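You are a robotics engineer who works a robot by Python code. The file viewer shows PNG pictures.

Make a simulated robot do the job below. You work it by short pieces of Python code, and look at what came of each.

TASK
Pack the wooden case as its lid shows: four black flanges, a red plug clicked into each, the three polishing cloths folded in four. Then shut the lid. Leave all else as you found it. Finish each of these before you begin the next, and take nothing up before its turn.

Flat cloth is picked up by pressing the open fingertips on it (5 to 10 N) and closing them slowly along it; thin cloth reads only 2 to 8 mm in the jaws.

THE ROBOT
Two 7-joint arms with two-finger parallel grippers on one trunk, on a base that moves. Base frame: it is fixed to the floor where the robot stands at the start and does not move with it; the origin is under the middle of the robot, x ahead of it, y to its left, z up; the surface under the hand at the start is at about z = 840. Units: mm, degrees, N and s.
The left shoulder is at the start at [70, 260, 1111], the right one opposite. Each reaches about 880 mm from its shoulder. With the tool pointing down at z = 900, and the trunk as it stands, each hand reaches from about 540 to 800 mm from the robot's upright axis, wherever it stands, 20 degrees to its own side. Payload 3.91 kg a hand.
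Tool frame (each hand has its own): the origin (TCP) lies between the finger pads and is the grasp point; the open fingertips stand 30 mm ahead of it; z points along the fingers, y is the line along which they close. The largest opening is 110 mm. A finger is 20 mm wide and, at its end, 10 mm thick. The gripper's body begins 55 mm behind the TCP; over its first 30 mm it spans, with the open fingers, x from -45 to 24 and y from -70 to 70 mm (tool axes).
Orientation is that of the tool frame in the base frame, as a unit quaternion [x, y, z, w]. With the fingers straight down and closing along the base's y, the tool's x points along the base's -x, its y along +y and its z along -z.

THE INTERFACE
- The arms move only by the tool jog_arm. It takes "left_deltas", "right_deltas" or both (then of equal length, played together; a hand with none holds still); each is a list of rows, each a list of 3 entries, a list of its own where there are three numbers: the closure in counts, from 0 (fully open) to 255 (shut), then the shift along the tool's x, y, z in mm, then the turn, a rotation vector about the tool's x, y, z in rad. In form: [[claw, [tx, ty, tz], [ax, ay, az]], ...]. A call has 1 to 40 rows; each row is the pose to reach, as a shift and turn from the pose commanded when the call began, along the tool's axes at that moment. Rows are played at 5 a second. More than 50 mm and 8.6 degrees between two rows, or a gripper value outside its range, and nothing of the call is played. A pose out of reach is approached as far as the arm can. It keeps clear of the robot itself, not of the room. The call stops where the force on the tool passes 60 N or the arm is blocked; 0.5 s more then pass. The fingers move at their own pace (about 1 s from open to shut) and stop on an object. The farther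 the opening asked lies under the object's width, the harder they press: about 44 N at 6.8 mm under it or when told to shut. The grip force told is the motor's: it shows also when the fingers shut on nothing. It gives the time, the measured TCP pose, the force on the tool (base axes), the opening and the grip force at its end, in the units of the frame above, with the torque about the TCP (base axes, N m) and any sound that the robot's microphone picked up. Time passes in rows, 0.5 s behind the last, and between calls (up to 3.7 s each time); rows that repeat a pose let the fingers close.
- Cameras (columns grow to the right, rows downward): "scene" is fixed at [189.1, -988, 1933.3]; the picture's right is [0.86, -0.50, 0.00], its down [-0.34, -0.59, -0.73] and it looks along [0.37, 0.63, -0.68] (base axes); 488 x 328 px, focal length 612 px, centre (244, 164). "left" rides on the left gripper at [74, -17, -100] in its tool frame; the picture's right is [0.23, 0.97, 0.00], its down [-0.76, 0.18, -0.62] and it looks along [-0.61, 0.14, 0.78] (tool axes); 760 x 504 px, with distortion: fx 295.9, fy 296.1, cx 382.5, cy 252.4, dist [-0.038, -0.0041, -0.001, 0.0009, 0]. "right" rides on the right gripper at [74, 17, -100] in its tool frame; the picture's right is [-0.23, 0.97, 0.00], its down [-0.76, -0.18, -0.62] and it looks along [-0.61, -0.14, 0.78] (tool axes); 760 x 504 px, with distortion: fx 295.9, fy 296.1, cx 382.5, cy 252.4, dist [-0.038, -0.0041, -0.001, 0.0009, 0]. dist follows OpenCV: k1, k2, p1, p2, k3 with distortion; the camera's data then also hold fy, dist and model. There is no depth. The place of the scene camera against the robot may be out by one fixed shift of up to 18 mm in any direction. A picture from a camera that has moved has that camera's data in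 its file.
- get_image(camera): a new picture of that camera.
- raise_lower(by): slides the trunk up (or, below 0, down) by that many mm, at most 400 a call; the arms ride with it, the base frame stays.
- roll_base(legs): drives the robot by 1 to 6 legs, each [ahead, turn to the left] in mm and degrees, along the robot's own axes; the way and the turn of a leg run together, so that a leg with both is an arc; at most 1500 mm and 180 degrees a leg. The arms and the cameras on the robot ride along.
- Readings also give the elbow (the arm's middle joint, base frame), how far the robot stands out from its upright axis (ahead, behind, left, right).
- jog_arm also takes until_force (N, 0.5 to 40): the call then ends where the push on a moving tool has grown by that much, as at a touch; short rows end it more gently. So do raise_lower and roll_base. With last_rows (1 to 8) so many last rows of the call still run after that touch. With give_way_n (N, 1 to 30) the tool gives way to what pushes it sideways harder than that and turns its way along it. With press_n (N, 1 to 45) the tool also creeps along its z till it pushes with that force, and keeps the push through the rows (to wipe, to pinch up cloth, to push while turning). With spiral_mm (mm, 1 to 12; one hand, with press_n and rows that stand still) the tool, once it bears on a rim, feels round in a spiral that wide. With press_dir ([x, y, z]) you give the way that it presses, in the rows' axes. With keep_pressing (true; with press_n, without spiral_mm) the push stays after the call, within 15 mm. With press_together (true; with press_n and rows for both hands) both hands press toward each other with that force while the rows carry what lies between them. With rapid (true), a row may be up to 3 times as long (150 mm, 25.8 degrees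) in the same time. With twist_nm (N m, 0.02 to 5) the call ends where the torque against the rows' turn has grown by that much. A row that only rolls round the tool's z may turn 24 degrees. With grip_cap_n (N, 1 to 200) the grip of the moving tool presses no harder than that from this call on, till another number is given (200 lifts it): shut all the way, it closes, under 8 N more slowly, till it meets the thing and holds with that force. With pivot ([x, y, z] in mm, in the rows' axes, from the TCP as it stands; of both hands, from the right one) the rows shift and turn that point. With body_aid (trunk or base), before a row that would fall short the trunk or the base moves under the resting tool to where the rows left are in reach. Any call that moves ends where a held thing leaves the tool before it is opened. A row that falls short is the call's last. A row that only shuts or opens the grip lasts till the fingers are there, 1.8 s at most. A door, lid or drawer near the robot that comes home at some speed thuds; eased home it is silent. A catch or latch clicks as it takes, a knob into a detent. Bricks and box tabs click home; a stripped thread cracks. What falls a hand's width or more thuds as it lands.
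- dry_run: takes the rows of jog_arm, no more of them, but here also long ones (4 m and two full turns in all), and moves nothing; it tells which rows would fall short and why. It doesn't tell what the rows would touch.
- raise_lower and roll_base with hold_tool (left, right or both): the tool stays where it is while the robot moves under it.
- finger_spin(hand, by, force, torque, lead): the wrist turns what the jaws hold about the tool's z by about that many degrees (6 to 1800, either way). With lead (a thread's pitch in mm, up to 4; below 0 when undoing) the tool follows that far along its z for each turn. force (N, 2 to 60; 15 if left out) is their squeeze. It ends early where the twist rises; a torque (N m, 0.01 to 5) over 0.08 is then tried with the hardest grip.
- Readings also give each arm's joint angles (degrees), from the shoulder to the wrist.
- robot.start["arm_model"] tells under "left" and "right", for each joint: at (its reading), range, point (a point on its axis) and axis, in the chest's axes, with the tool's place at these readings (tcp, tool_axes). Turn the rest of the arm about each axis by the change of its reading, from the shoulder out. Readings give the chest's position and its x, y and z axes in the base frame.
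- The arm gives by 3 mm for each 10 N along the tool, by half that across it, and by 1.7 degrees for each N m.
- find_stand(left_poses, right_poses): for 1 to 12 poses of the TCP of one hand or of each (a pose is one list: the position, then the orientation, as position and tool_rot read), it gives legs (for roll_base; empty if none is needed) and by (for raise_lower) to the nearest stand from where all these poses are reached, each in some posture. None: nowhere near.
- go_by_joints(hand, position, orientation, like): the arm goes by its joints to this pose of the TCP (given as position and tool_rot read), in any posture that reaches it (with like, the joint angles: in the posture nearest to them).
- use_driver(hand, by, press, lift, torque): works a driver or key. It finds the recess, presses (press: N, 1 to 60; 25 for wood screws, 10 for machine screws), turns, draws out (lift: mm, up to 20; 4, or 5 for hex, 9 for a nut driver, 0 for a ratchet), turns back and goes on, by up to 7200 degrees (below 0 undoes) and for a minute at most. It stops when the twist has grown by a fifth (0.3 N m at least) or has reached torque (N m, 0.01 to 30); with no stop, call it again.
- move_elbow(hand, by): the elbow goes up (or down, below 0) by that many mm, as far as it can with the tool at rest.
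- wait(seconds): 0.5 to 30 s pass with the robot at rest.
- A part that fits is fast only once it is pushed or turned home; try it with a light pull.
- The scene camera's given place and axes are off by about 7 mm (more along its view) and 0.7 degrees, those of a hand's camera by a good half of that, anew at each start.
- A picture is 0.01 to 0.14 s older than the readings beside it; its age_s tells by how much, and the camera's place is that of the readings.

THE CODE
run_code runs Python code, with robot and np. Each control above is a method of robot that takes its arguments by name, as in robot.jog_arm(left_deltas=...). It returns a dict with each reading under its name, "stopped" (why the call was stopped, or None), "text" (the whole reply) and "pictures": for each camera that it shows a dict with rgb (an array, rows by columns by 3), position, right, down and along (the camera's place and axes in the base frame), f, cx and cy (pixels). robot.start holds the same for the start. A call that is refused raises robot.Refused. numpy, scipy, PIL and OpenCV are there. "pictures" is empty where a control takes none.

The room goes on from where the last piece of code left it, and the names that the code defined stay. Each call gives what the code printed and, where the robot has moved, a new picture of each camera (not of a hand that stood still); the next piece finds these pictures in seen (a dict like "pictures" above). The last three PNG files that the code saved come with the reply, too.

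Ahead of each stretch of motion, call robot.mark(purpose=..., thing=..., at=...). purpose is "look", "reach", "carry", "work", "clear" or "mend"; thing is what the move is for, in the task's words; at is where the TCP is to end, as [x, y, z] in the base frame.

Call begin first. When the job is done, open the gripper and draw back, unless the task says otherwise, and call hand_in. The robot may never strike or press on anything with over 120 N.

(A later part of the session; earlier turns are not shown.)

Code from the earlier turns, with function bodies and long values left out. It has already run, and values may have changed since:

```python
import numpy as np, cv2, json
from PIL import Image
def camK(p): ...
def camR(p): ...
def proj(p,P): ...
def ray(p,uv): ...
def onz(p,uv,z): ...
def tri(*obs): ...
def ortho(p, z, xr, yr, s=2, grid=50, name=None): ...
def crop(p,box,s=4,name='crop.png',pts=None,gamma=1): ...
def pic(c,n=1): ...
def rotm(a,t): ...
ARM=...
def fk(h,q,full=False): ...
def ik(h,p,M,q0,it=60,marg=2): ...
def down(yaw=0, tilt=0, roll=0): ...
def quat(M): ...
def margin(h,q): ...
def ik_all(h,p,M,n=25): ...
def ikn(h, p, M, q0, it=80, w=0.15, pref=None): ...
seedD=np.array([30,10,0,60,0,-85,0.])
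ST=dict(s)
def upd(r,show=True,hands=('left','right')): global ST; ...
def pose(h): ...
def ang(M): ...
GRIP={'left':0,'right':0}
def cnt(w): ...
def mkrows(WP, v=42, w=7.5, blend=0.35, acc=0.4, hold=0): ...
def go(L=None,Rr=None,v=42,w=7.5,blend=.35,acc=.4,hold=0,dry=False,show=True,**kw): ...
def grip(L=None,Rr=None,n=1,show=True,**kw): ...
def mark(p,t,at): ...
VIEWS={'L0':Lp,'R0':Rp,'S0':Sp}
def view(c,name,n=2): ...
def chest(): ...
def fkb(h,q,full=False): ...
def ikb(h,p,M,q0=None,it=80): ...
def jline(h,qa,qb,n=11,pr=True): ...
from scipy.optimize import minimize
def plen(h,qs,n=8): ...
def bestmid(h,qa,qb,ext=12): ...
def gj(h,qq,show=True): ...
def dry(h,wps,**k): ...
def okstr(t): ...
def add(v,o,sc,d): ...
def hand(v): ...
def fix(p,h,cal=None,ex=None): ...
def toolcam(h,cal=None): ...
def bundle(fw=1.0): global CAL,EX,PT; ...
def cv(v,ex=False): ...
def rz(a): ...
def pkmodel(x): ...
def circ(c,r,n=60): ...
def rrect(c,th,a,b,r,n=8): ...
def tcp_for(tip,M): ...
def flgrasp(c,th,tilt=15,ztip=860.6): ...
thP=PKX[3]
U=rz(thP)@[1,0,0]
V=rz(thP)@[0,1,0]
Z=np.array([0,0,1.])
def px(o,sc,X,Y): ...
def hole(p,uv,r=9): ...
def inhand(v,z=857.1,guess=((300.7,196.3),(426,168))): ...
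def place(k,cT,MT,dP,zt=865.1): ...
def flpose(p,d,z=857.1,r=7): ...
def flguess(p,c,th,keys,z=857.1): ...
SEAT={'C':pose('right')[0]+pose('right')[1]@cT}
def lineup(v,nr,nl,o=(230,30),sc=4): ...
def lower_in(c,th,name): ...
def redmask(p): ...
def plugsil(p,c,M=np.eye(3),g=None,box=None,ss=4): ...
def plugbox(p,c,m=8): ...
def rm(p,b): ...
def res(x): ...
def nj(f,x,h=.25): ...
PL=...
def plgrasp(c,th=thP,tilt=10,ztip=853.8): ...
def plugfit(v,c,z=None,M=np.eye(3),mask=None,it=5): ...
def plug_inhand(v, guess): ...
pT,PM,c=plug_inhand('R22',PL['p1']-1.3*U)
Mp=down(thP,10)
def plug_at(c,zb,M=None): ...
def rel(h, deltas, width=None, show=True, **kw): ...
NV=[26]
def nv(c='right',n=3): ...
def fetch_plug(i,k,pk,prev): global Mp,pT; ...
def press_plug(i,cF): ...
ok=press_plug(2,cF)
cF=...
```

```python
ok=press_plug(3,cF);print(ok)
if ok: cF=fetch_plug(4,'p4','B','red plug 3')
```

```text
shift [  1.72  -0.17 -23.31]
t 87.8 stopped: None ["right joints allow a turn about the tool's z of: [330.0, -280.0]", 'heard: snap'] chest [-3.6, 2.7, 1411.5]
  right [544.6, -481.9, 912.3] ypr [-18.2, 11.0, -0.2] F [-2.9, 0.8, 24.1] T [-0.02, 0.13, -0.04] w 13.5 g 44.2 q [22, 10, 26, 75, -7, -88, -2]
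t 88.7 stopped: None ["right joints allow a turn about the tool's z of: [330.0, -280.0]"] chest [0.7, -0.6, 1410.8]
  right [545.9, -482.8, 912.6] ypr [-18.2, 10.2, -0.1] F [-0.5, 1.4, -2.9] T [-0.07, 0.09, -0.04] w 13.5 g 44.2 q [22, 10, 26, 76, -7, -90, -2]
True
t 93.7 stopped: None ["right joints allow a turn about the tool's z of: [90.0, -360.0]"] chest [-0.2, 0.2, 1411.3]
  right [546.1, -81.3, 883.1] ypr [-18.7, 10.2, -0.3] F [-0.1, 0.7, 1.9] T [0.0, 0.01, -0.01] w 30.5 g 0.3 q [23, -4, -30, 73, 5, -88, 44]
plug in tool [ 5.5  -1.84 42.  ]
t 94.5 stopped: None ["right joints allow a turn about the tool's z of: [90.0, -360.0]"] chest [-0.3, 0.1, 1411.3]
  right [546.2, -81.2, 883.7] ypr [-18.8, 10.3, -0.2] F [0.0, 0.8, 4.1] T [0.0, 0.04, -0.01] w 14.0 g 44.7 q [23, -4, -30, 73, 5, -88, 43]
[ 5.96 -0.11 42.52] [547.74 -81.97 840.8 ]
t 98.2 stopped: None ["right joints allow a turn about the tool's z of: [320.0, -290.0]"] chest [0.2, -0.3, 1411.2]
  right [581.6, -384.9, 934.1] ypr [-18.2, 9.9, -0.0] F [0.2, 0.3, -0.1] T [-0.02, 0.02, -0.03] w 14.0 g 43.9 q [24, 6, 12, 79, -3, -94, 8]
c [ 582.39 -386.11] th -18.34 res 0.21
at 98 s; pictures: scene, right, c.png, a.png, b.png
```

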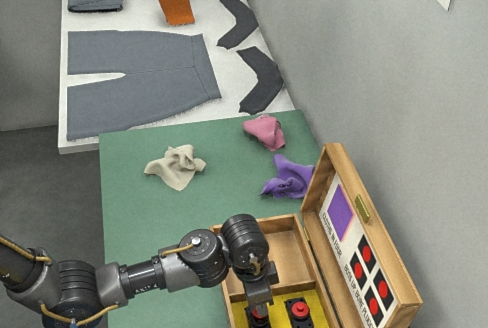

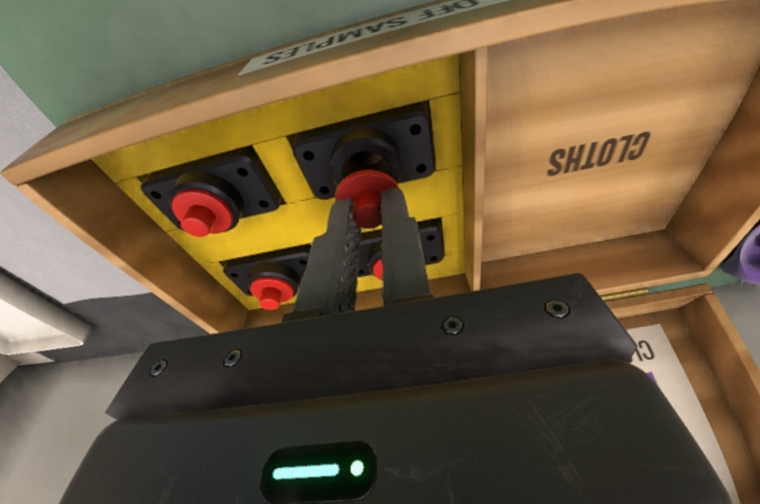

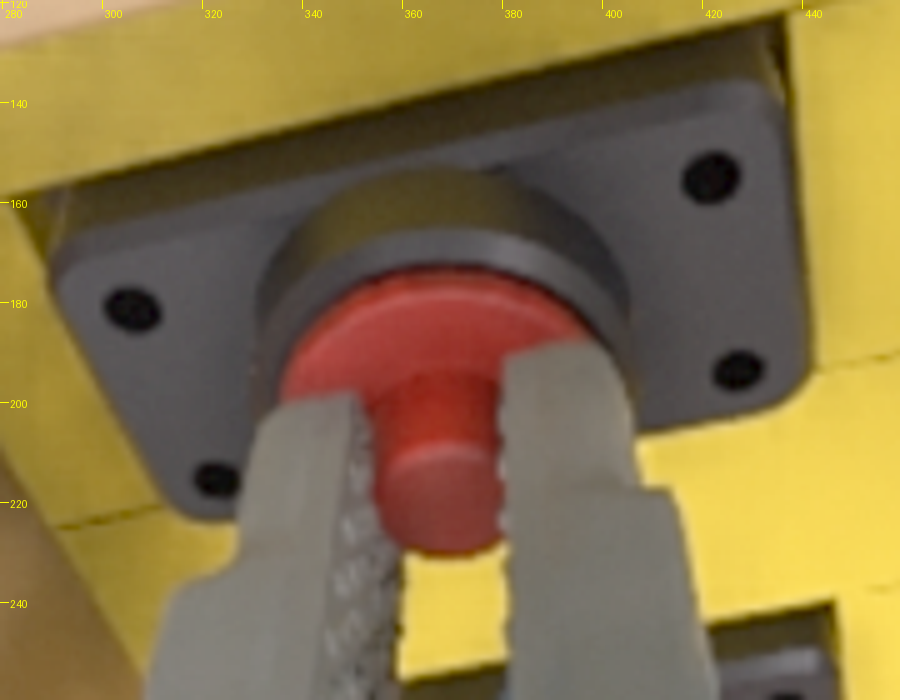

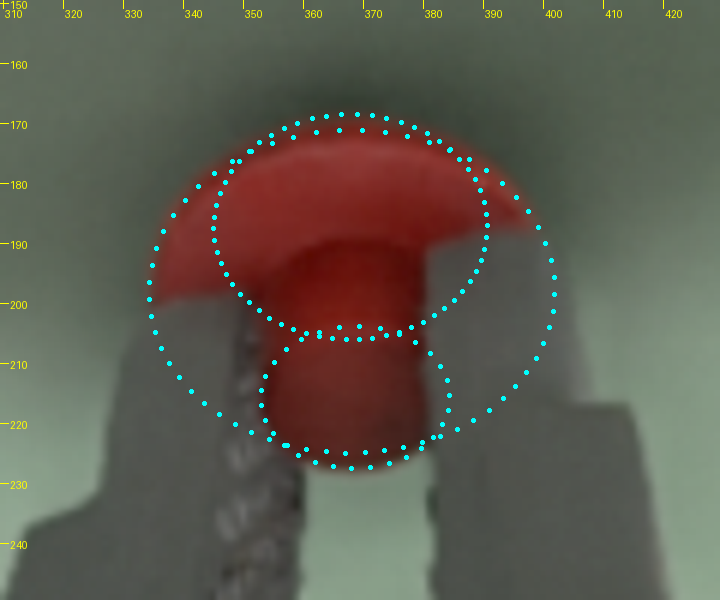

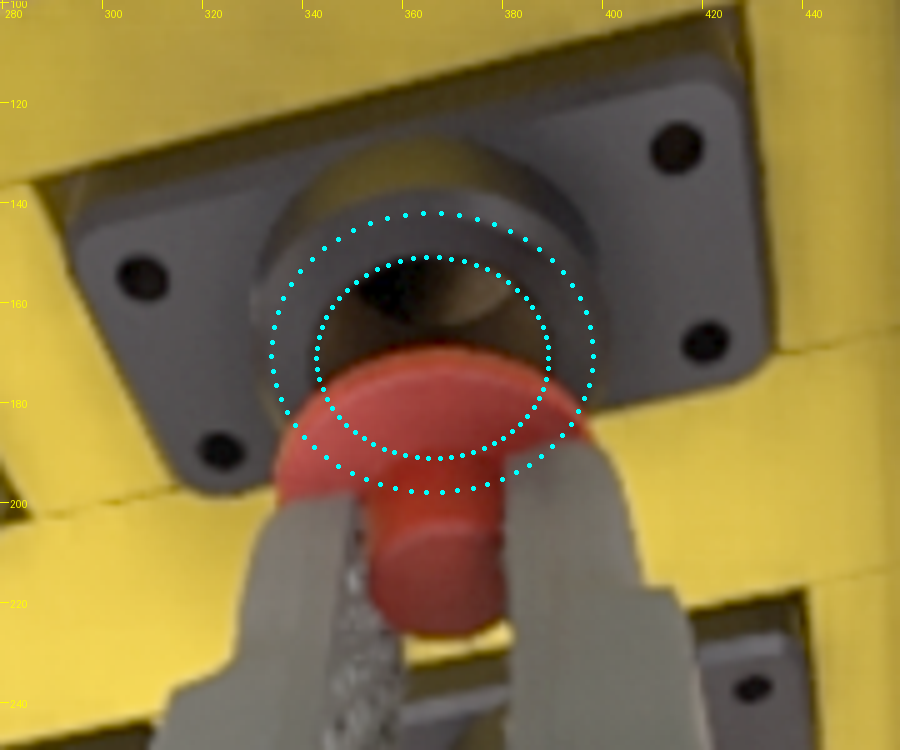

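```python
ok=press_plug(4,cF);print(ok)
kS=nv('scene',8);kL=nv('left',6);print(kS,kL)
im=Image.new('RGB',(1500,1400))
im.paste(crop(cv(kS),(130,100,330,215),7,None),(0,0));im.paste(crop(cv(kL),(310,110,480,265),4,None),(0,790));im.paste(crop(cv('L0'),(290,160,500,335),3,None),(700,810));im.save('a.png')
```

```text
shift [ -0.48  -0.25 -21.39]
t 100.8 stopped: None ["right joints allow a turn about the tool's z of: [320.0, -330.0]", 'heard: snap'] chest [-3.8, 1.9, 1411.5]
  right [580.6, -385.0, 912.5] ypr [-18.4, 10.3, 0.0] F [-3.7, -0.3, 25.2] T [0.03, 0.19, -0.01] w 14.0 g 43.7 q [24, 6, 12, 75, -3, -89, 8]
t 101.9 stopped: None ["right joints allow a turn about the tool's z of: [320.0, -330.0]"] chest [0.6, -0.5, 1411.1]
  right [581.1, -385.3, 913.5] ypr [-18.2, 9.8, -0.1] F [0.2, 0.3, -4.4] T [-0.05, 0.04, -0.01] w 14.0 g 44.5 q [23, 6, 12, 76, -3, -90, 8]
True
S38 L39
at 102 s; pictures: scene, right, c.png, a.png
```

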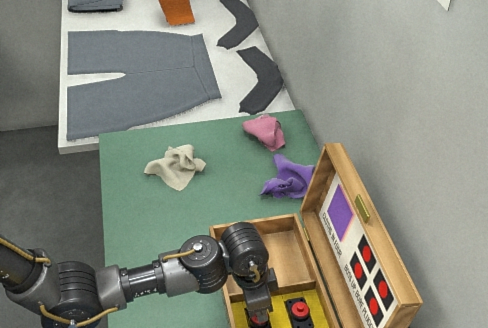

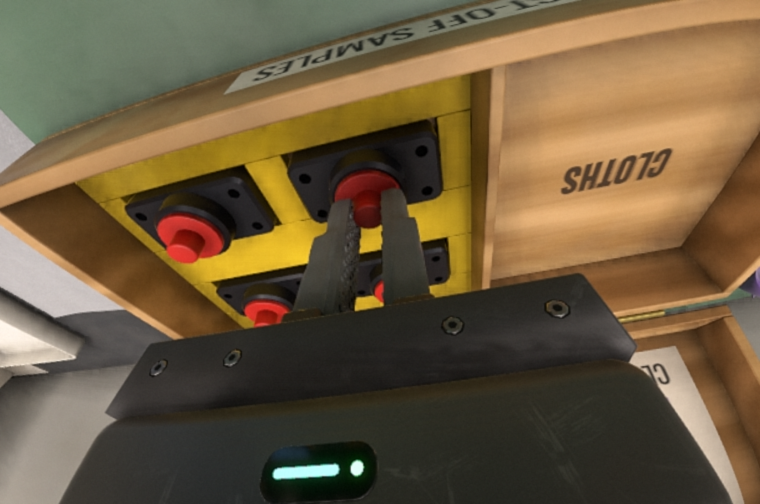

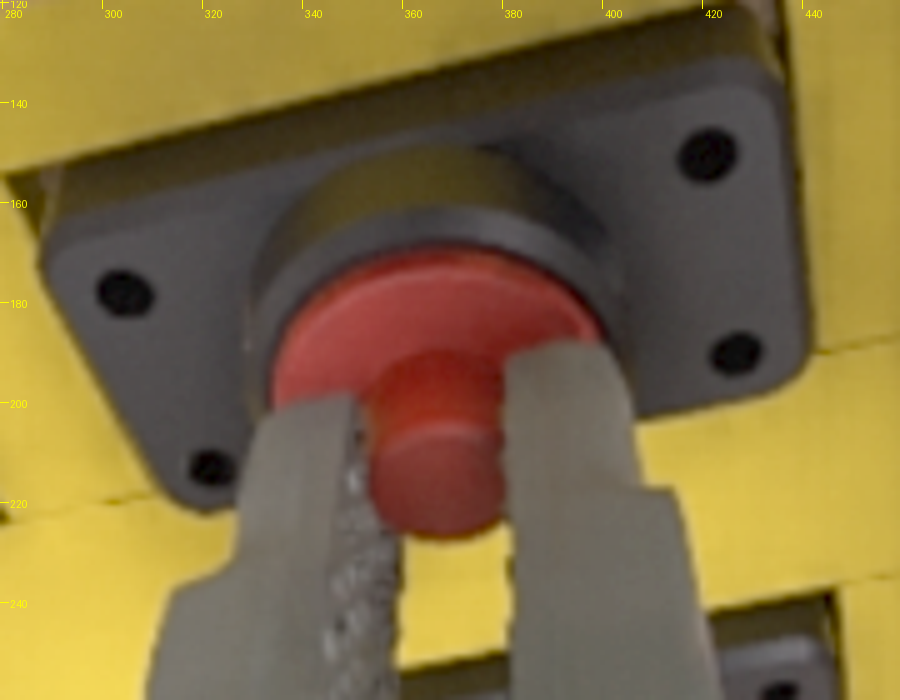

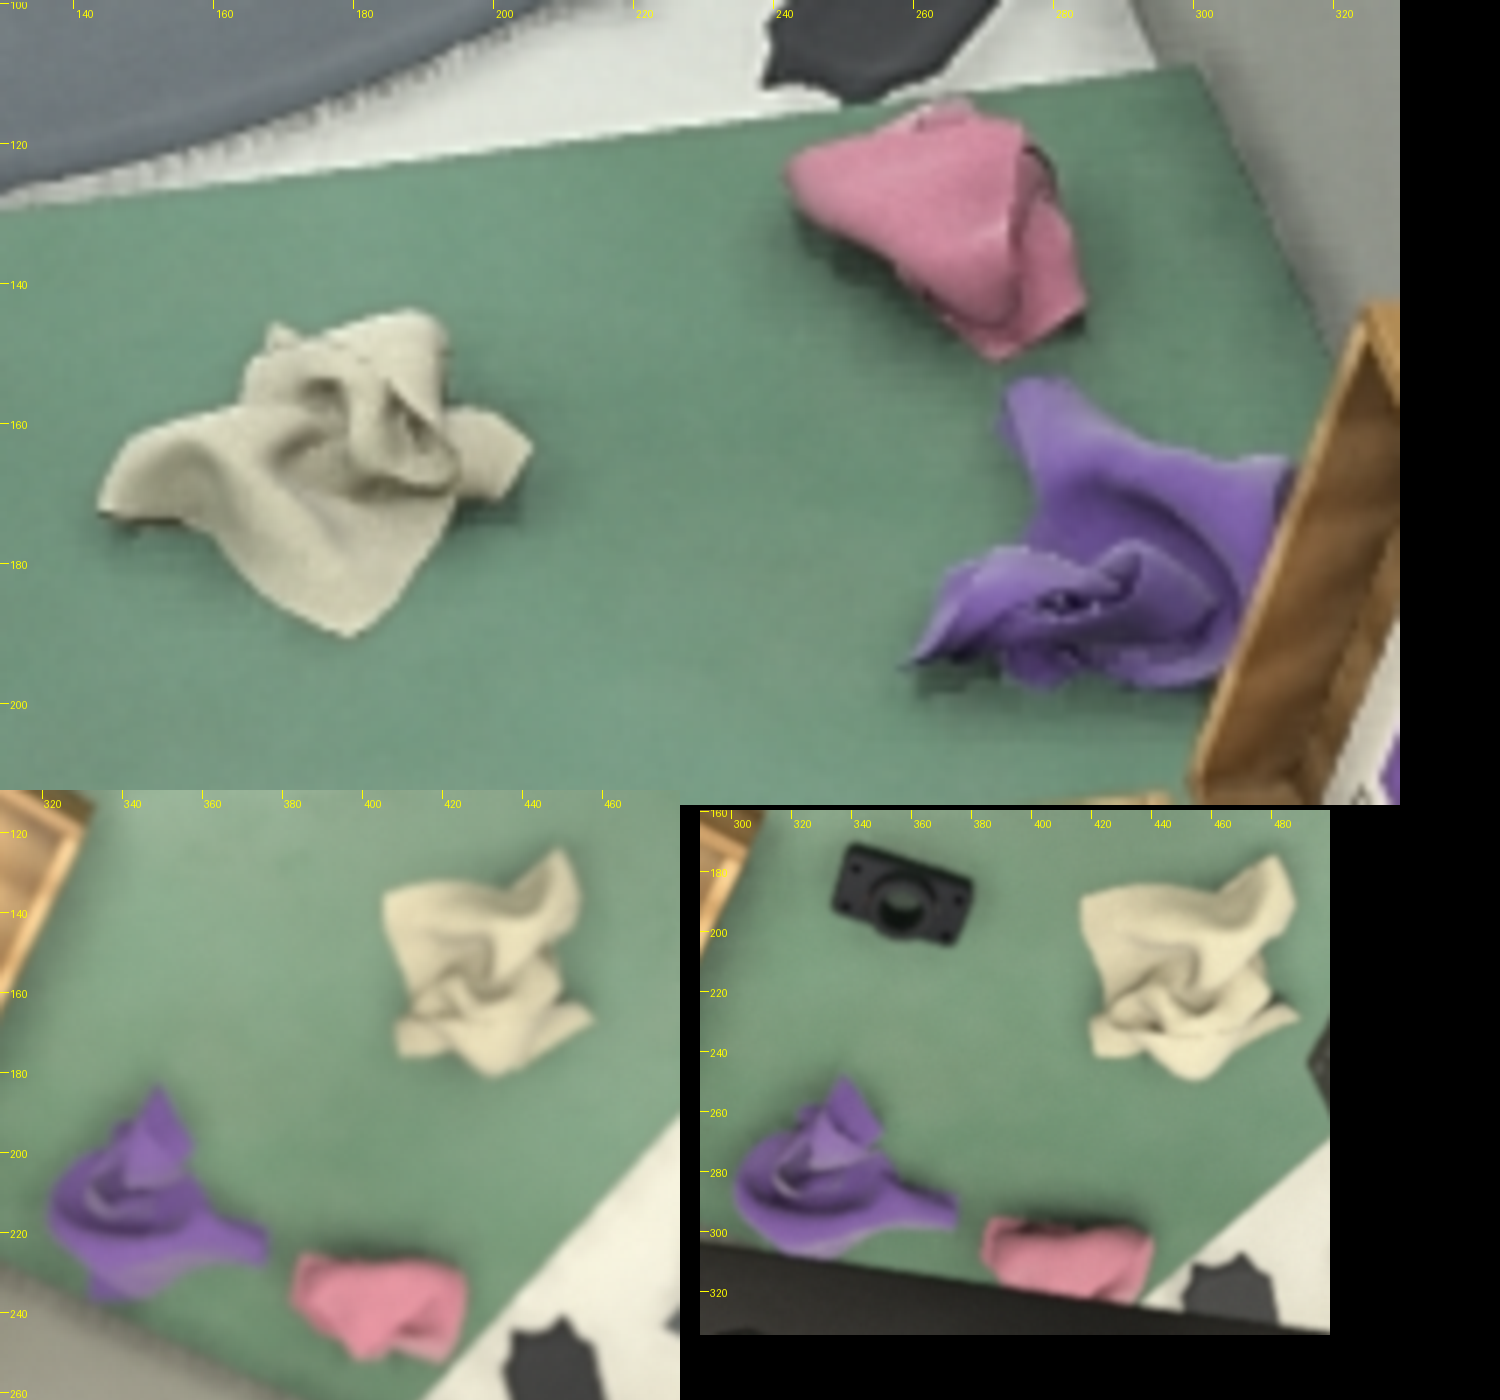

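```python
def uv_(p): return np.array([p@U,p@V,p[2]]).round(1)
def xyz(u,v,z): return u*U+v*V+z*Z
for k in ('tFR','tFL','tBL','tBR','flBL','LRi','LRo','LLo'): print(k,uv_(PT[k]))
S=cv('S38');Lq=cv('L39');L0=cv('L0')
print('table corners',[uv_(onz(S,q,840.8)) for q in (np.array([99.,134]),px((130,100),7,1197,64),np.array([107.5,327]))],uv_(onz(Lq,np.array([533.,128]),840.8)),uv_(onz(Lq,np.array([411.,270]),840.8)))
cor={'a':((97,512),(560,848-790),(1275-700,855-810)),'b':((350,638),(383,897-790),(1080-700,900-810)),'c':((534,448),(400,1056-790),(1096-700,1057-810)),'d':((275,322),(596,1020-790),(1299-700,1018-810))}
CR={}
for k,(a,b,c) in cor.items():
    CR[k],e=tri((S,px((130,100),7,*a)),(Lq,px((310,110),4,*b)),(L0,px((290,160),3,*c)));print(k,CR[k],uv_(CR[k]),e)
im=Image.new('RGB',(1500,1000))
im.paste(crop(cv('R17'),(560,0,760,260),3,None),(0,0));im.paste(crop(cv('R1'),(540,75,700,245),5,None),(620,0));im.save('a.png')
ortho(L0,850,(500,780),(20,280),4,name='b.png')
```

```text
tFR [ 613.4 -354.3  895.5]
tFL [613.3  64.3 896.7]
tBL [817.2  62.8 897.5]
tBR [ 820.8 -354.9  897.4]
flBL [811.5  54.9 848.8]
LRi [ 869.5 -353.8 1104.3]
LRo [ 908.9 -353.6 1097.9]
LLo [ 907.8   66.6 1093.1]
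table corners [array([369. , 520.1, 840.8]), array([959.8, 519.9, 840.8]), array([ 368.4, -121.6,  840.8])] [373.1 518.5 840.8] [946.2 532.7 840.8]
a [558.2  156.67 849.48] [480.  325.1 849.5] [0.9, 0.5, 1.0]
b [615.36  57.32 840.63] [565.7 249.  840.6] [1.6, 1.0, 1.1]
c [711.41  95.49 861.61] [644.7 315.5 861.6] [1.9, 0.9, 2.0]
d [660.23 221.29 850.48] [556.4 418.7 850.5] [0.3, 0.3, 0.1]
at 102 s; pictures: a.png, b.png
```

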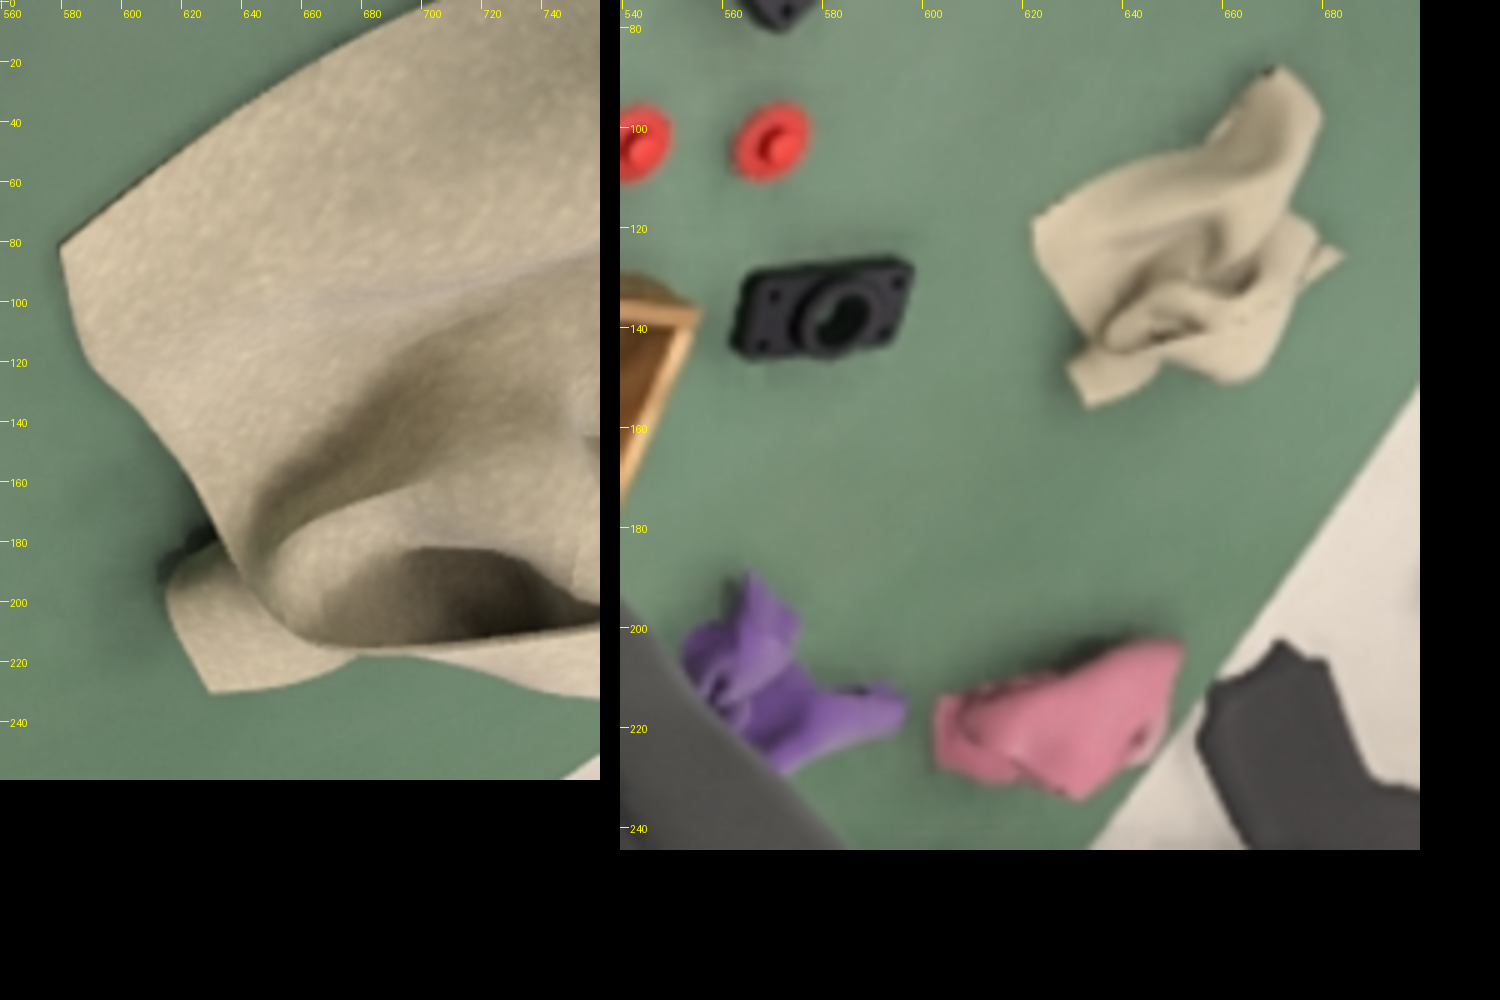

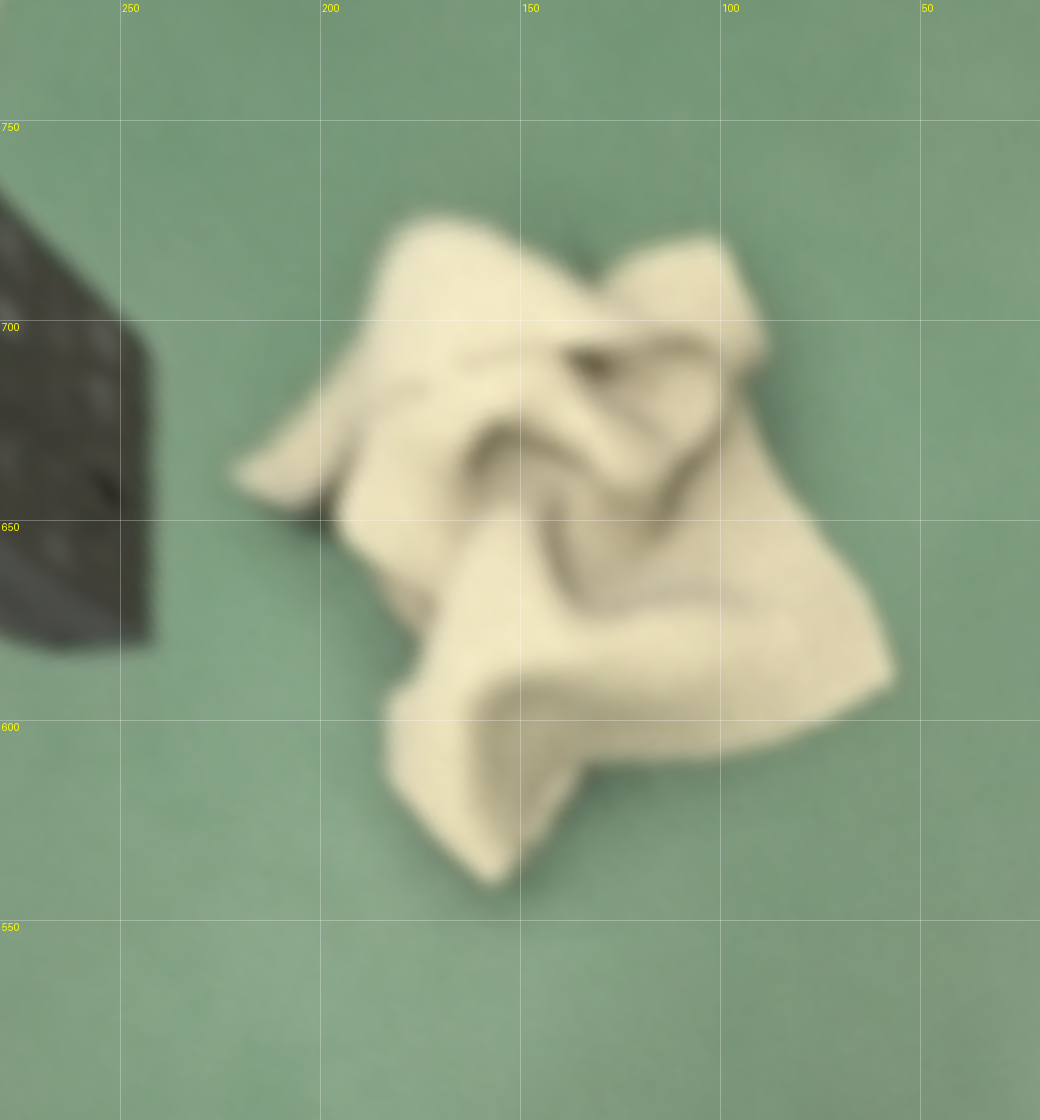

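```python
qa=np.array(ST['left_joint angles'])
hovL=np.array([585,215,1010.]);ML=down(0,15)
qb,e=ikb('left',hovL,ML);print(qb,e)
print(jline('left',qa,qb,11))
def bestmids(h,qa,qb,k=2,ext=25,init=None):
    r=ARM[h]['rng'];lo=np.maximum(np.minimum(qa,qb)-ext,r[:,0]+8);hi=np.minimum(np.maximum(qa,qb)+ext,r[:,1]-8)
    lo[3],hi[3]=30,115;hi[1]=139
    def f(m):
        qs=[qa]+list(m.reshape(k,7))+[qb];a,b=plen(h,qs,4);return a+100*b+1.0*sum(np.linalg.norm(x-y) for x,y in zip(qs[:-1],qs[1:]))
    x0=np.concatenate([np.clip(qa+(qb-qa)*(i+1)/(k+1),lo,hi) for i in range(k)]) if init is None else init
    o=minimize(f,x0,bounds=list(zip(lo,hi))*k,method='L-BFGS-B',options=dict(eps=.05,maxiter=40));return o.x.reshape(k,7),o.fun
for init in (None,np.array([85,50,-70,85,-60,-10,-85.])):
    ms,fv=bestmids('left',qa,qb,1,init=init);print(ms,fv,plen('left',[qa,ms[0],qb]))
    print(jline('left',qa,ms[0],5),jline('left',ms[0],qb,5))
```

```text
[  24.11    1.3   -12.34   94.07   14.33 -103.08   -1.98] 2.0773528137033113e-13
0.0 [ 457.  -37. 1539.] [-0. -0. -1.] elb [ 217.  151. 1744.] 0
0.1 [ 465. -127. 1460.] [-0.05 -0.24 -0.97] elb [ 287.  156. 1705.] 115
0.2 [ 444. -218. 1425.] [-0.13 -0.55 -0.82] elb [ 348.  162. 1651.] 212
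0.3 [ 425. -287. 1442.] [-0.18 -0.83 -0.53] elb [ 395.  170. 1586.] 270
0.4 [ 441. -317. 1492.] [-0.09 -0.98 -0.15] elb [ 427.  179. 1512.] 284
0.5 [ 505. -296. 1535.] [ 0.18 -0.97  0.16] elb [ 443.  190. 1432.] 263
0.6 [ 602. -225. 1531.] [ 0.55 -0.79  0.26] elb [ 441.  202. 1350.] 238
0.7 [ 692. -119. 1455.] [ 0.85 -0.52  0.08] elb [ 420.  215. 1269.] 247
0.8 [ 733.    4. 1318.] [ 0.92 -0.24 -0.3 ] elb [ 381.  230. 1194.] 231
0.9 [ 696.  120. 1154.] [ 0.7  -0.04 -0.71] elb [ 324.  246. 1129.] 147
1.0 [ 585.  215. 1010.] [ 0.26  0.   -0.97] elb [ 253.  262. 1078.] 0
(np.float64(283.80145088997944), np.float64(1009.9998076559998))
[[ 73.52  36.95 -95.83 109.53  17.08 -37.01 -54.74]] 1798.436472610693 (np.float64(849.4902296196149), 6.256176009223565)
0.0 [ 457.  -37. 1539.] [-0. -0. -1.] elb [ 217.  151. 1744.] 0
0.25 [ 512.  -84. 1427.] [-0.07 -0.44 -0.9 ] elb [ 336.  229. 1681.] 85
0.5 [ 545. -117. 1372.] [-0.   -0.85 -0.53] elb [ 413.  309. 1568.] 135
0.75 [ 602.  -70. 1339.] [ 0.37 -0.92 -0.14] elb [ 427.  389. 1434.] 107
1.0 [ 648.   72. 1257.] [ 0.82 -0.56 -0.1 ] elb [ 377.  463. 1317.] 0
0.0 [ 648.   72. 1257.] [ 0.82 -0.56 -0.1 ] elb [ 377.  463. 1317.] 0
0.25 [ 684.   72. 1275.] [ 0.94 -0.32 -0.11] elb [ 379.  411. 1250.] 40
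0.5 [ 702.  115. 1239.] [ 0.94 -0.06 -0.33] elb [ 358.  360. 1184.] 67
0.75 [ 677.  174. 1141.] [ 0.72  0.08 -0.69] elb [ 314.  310. 1125.] 68
1.0 [ 585.  215. 1010.] [ 0.26  0.   -0.97] elb [ 253.  262. 1078.] 0
(np.float64(134.6435981543159), np.float64(1256.6927143287105)) (np.float64(68.18337510718777), np.float64(1009.999807656))
[[ 73.51  36.97 -95.87 109.48  17.2  -36.79 -54.53]] 1798.4372373293593 (np.float64(849.5109970902021), 6.255390033144557)
0.0 [ 457.  -37. 1539.] [-0. -0. -1.] elb [ 217.  151. 1744.] 0
0.25 [ 512.  -84. 1427.] [-0.07 -0.44 -0.9 ] elb [ 336.  229. 1681.] 84
0.5 [ 545. -117. 1372.] [-0.   -0.85 -0.53] elb [ 413.  309. 1568.] 135
0.75 [ 602.  -70. 1339.] [ 0.37 -0.92 -0.14] elb [ 427.  389. 1434.] 107
1.0 [ 648.   72. 1257.] [ 0.82 -0.56 -0.1 ] elb [ 377.  463. 1317.] 0
0.0 [ 648.   72. 1257.] [ 0.82 -0.56 -0.1 ] elb [ 377.  463. 1317.] 0
0.25 [ 684.   72. 1275.] [ 0.94 -0.32 -0.1 ] elb [ 379.  412. 1250.] 40
0.5 [ 702.  115. 1239.] [ 0.94 -0.06 -0.32] elb [ 358.  360. 1184.] 67
0.75 [ 677.  174. 1141.] [ 0.72  0.08 -0.69] elb [ 314.  310. 1125.] 68
1.0 [ 585.  215. 1010.] [ 0.26  0.   -0.97] elb [ 253.  262. 1078.] 0
(np.float64(134.51830137752958), np.float64(1256.7293354848484)) (np.float64(68.3079836093304), np.float64(1009.999807656))
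at 102 s; pictures: none, as the robot has not moved
```

```python
def feas(h,p,M,dz=None,q0=None):
    c,A=chest()
    if dz is not None: c=np.array([0,0,1110.6+dz])
    q,e=ikn(h,A.T@(np.array(p,float)-c),A.T@M,seedD if q0 is None else q0,35);return q,e
for z in (880,1000,1130,1230):
  print('z',z,' tilt:      15        30        45        60        75')
  for x in (450,520,590,660):
    row=[]
    for tl in (15,30,45,60,75):
        q,e=feas('left',(x,100,z),down(-15,tl));row.append(f'{margin("left",q).min():3.0f}/{q[5]:4.0f}  ' if e<1.5 else '    .     ')
    print('   x',x,'   ',''.join(row))
```

```text
z 880  tilt:      15        30        45        60        75
   x 450      24/ -86   33/ -69   33/ -48   29/ -25   25/  -0  
   x 520      20/ -83   27/ -67   30/ -48   28/ -26   24/  -2  
   x 590      18/ -78   24/ -63   27/ -46   26/ -24   23/  -1  
   x 660      16/ -67   21/ -56   24/ -40   23/ -20   20/   4  
z 1000  tilt:      15        30        45        60        75
   x 450       7/-108   23/ -92   23/ -74   24/ -46   28/ -22  
   x 520      11/-104   24/ -89   32/ -71   32/ -48   28/ -24  
   x 590      16/ -99   19/ -85   28/ -67   30/ -47   27/ -24  
   x 660      14/ -91   18/ -78   24/ -62   27/ -43   25/ -21  
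z 1130  tilt:      15        30        45        60        75
   x 450         .         .       7/-100    5/ -90    9/ -46  
   x 520         .       3/-112   18/ -95   17/ -80   19/ -49  
   x 590         .       9/-106   20/ -90   28/ -70   29/ -48  
   x 660       6/-109   14/ -98   16/ -83   27/ -65   28/ -44  
z 1230  tilt:      15        30        45        60        75
   x 450         .         .         .         .         .     
   x 520         .         .       1/-114    9/ -95      .     
   x 590         .         .       9/-106   21/ -88   20/ -66  
   x 660         .       4/-111   15/ -98   16/ -81   29/ -60
at 102 s; pictures: none, as the robot has not moved
```

```python
x0=pose('right')[0];wR=np.array([560,-190,990.]);MR=down(25,25)
wp=[(x0+[0,0,45],None),(wR,MR,50)]
print(dry('right',wp))
mark('clear','red plug 4',wR)
rel('right',[(0,0,-1.8)],width=31,show=False)
go(Rr=wp,v=[30,42])
hovL=np.array([592,105,965.]);ML=down(-15,18)
qb,e=ikb('left',hovL,ML);print(qb,e)
qa=np.array(ST['left_joint angles'])
ms,fv=bestmids('left',qa,qb,1,init=ms[0]);print(ms,jline('left',qa,ms[0],9,False),jline('left',ms[0],qb,9,False))
mark('reach','cream polishing cloth',hovL)
gj('left',ms[0]);kmid=nv('left',2)
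gj('left',qb);kL=nv('left',4);kR=nv('right',3);print(kmid,kL,kR,ST['stands out'])
Image.fromarray(VIEWS[kL]['rgb']).resize((1520,1008),Image.BICUBIC).save('a.png')
Image.fromarray(VIEWS[kmid]['rgb']).save('b.png')
```

```text
[10] every row is in reach
t 106.3 stopped: None ["right joints allow a turn about the tool's z of: [260.0, 0.0]"] chest [0.4, -0.7, 1410.6]
  right [560.6, -190.1, 989.4] ypr [24.8, 25.2, 0.1] F [0.5, 0.2, -0.4] T [-0.02, 0.04, -0.01] w 50.2 g 0.1 q [15, -9, -1, 101, 19, -93, -42]
[ 23.19  -6.23 -15.25  84.45  -3.16 -90.4    4.66] 7.87991718370379e-14
[[ 64.09   8.49 -73.71  98.15 -51.1  -79.6  -33.52]] (np.float64(136.9447937283318), np.float64(1164.3780427478425)) (np.float64(33.27465833943524), np.float64(964.999848496))
t 110.1 stopped: None [] chest [0.3, 0.2, 1410.7]
  left [617.8, -25.6, 1164.4] ypr [-144.8, -51.7, 37.5] F [-0.5, 0.2, 0.2] T [0.0, 0.0, -0.01] w 109.9 g 0.0 q [64, 9, -73, 98, -50, -80, -35]
t 112.4 stopped: None [] chest [0.4, 0.0, 1410.7]
  left [591.7, 105.9, 964.9] ypr [-14.9, 18.2, 0.1] F [-0.1, -0.2, -0.1] T [0.02, -0.01, 0.01] w 109.9 g 0.1 q [23, -6, -14, 85, -8, -90, 9]
L40 L41 R42 [630.0, 280.0, 320.0, 320.0]
at 112 s; pictures: scene, right, left, a.png, b.png
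```

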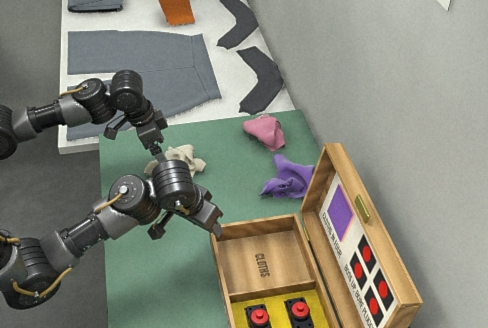

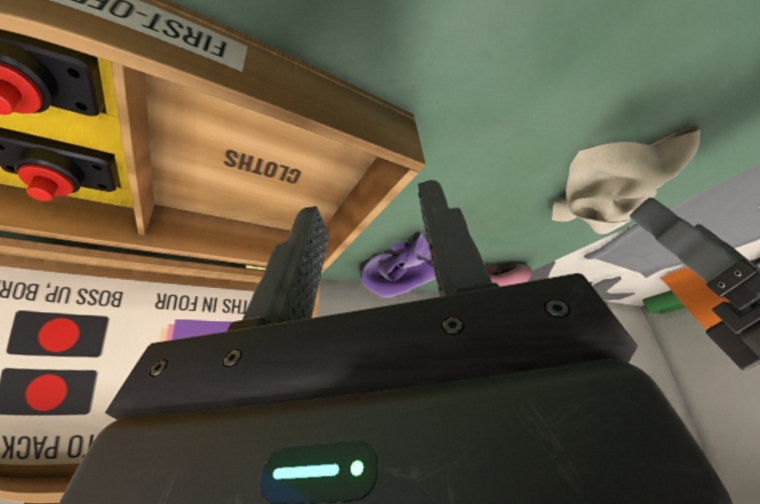

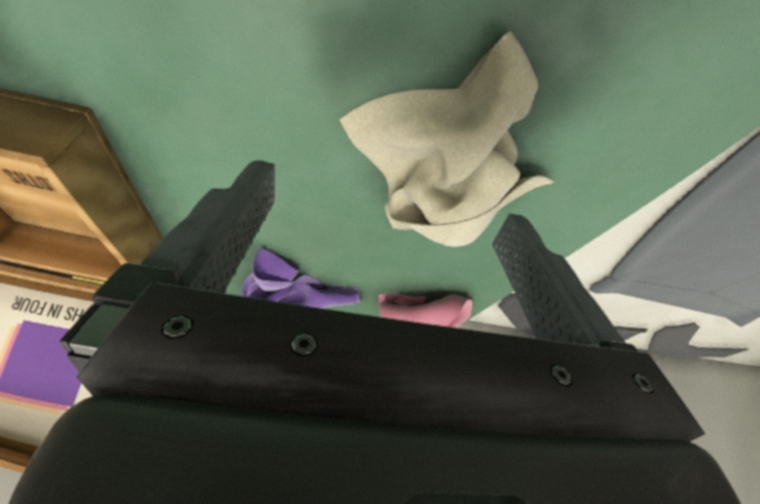

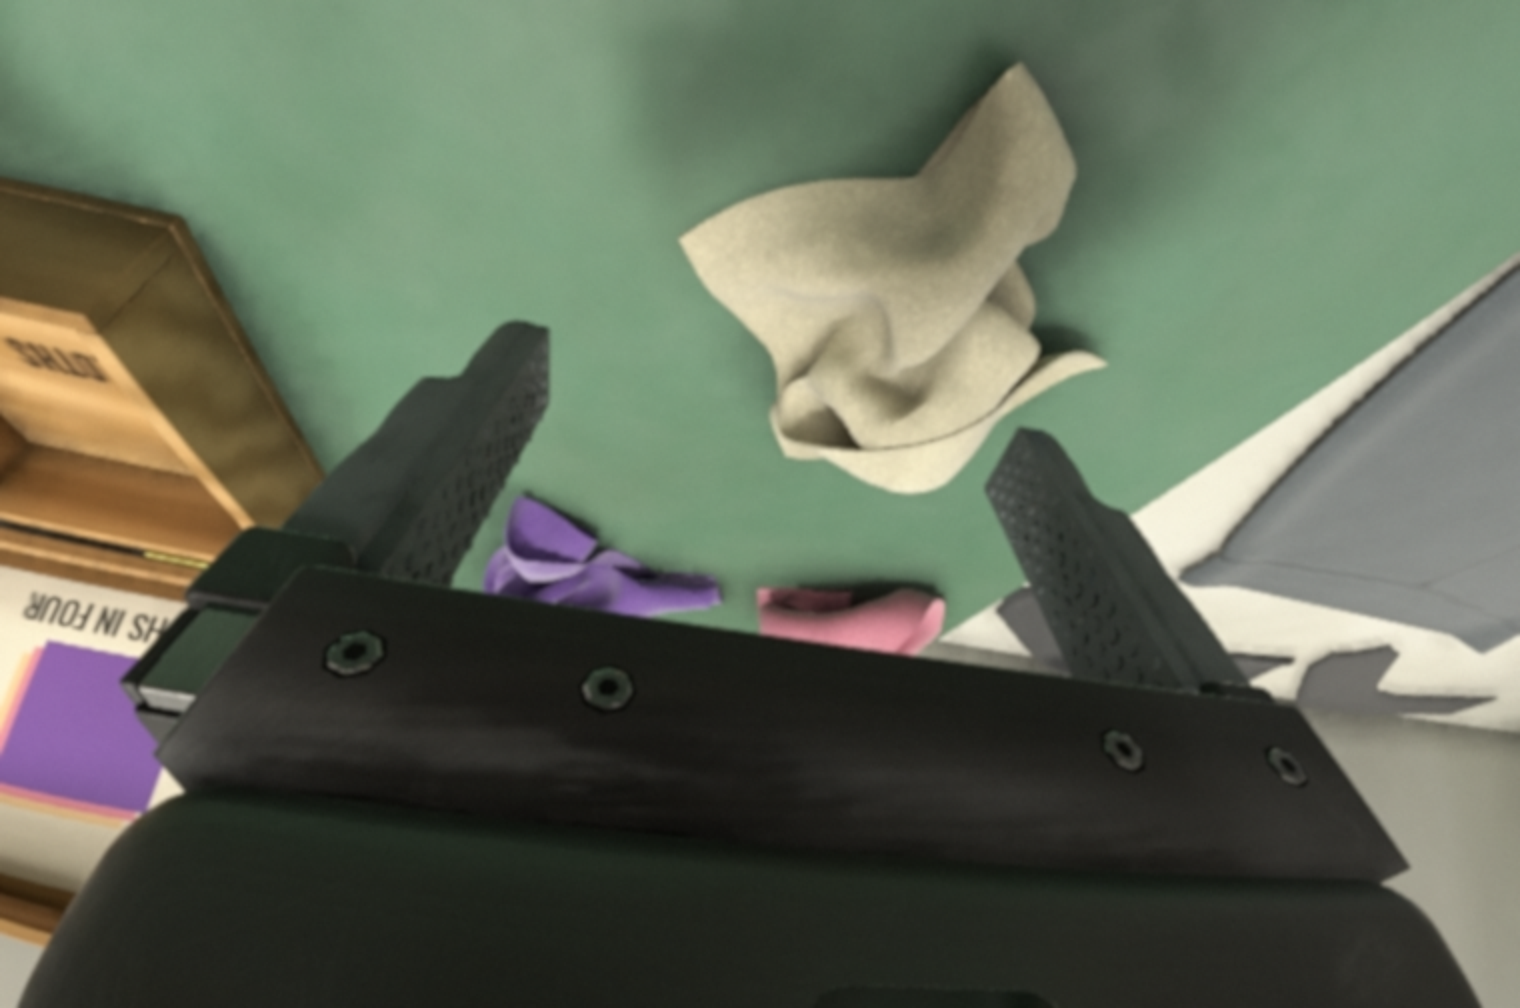

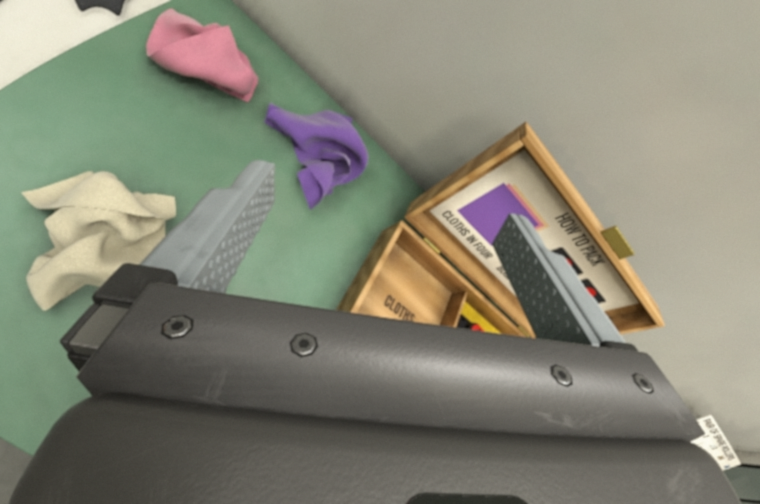

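```python
crop(cv('L41'),(325,20,570,260),5,'a.png')
crop(cv('R42'),(535,110,715,250),7,'b.png')
crop(cv('L40'),(10,0,390,320),4,'c.png')
```

```text
at 112 s; pictures: a.png, b.png, c.png
```

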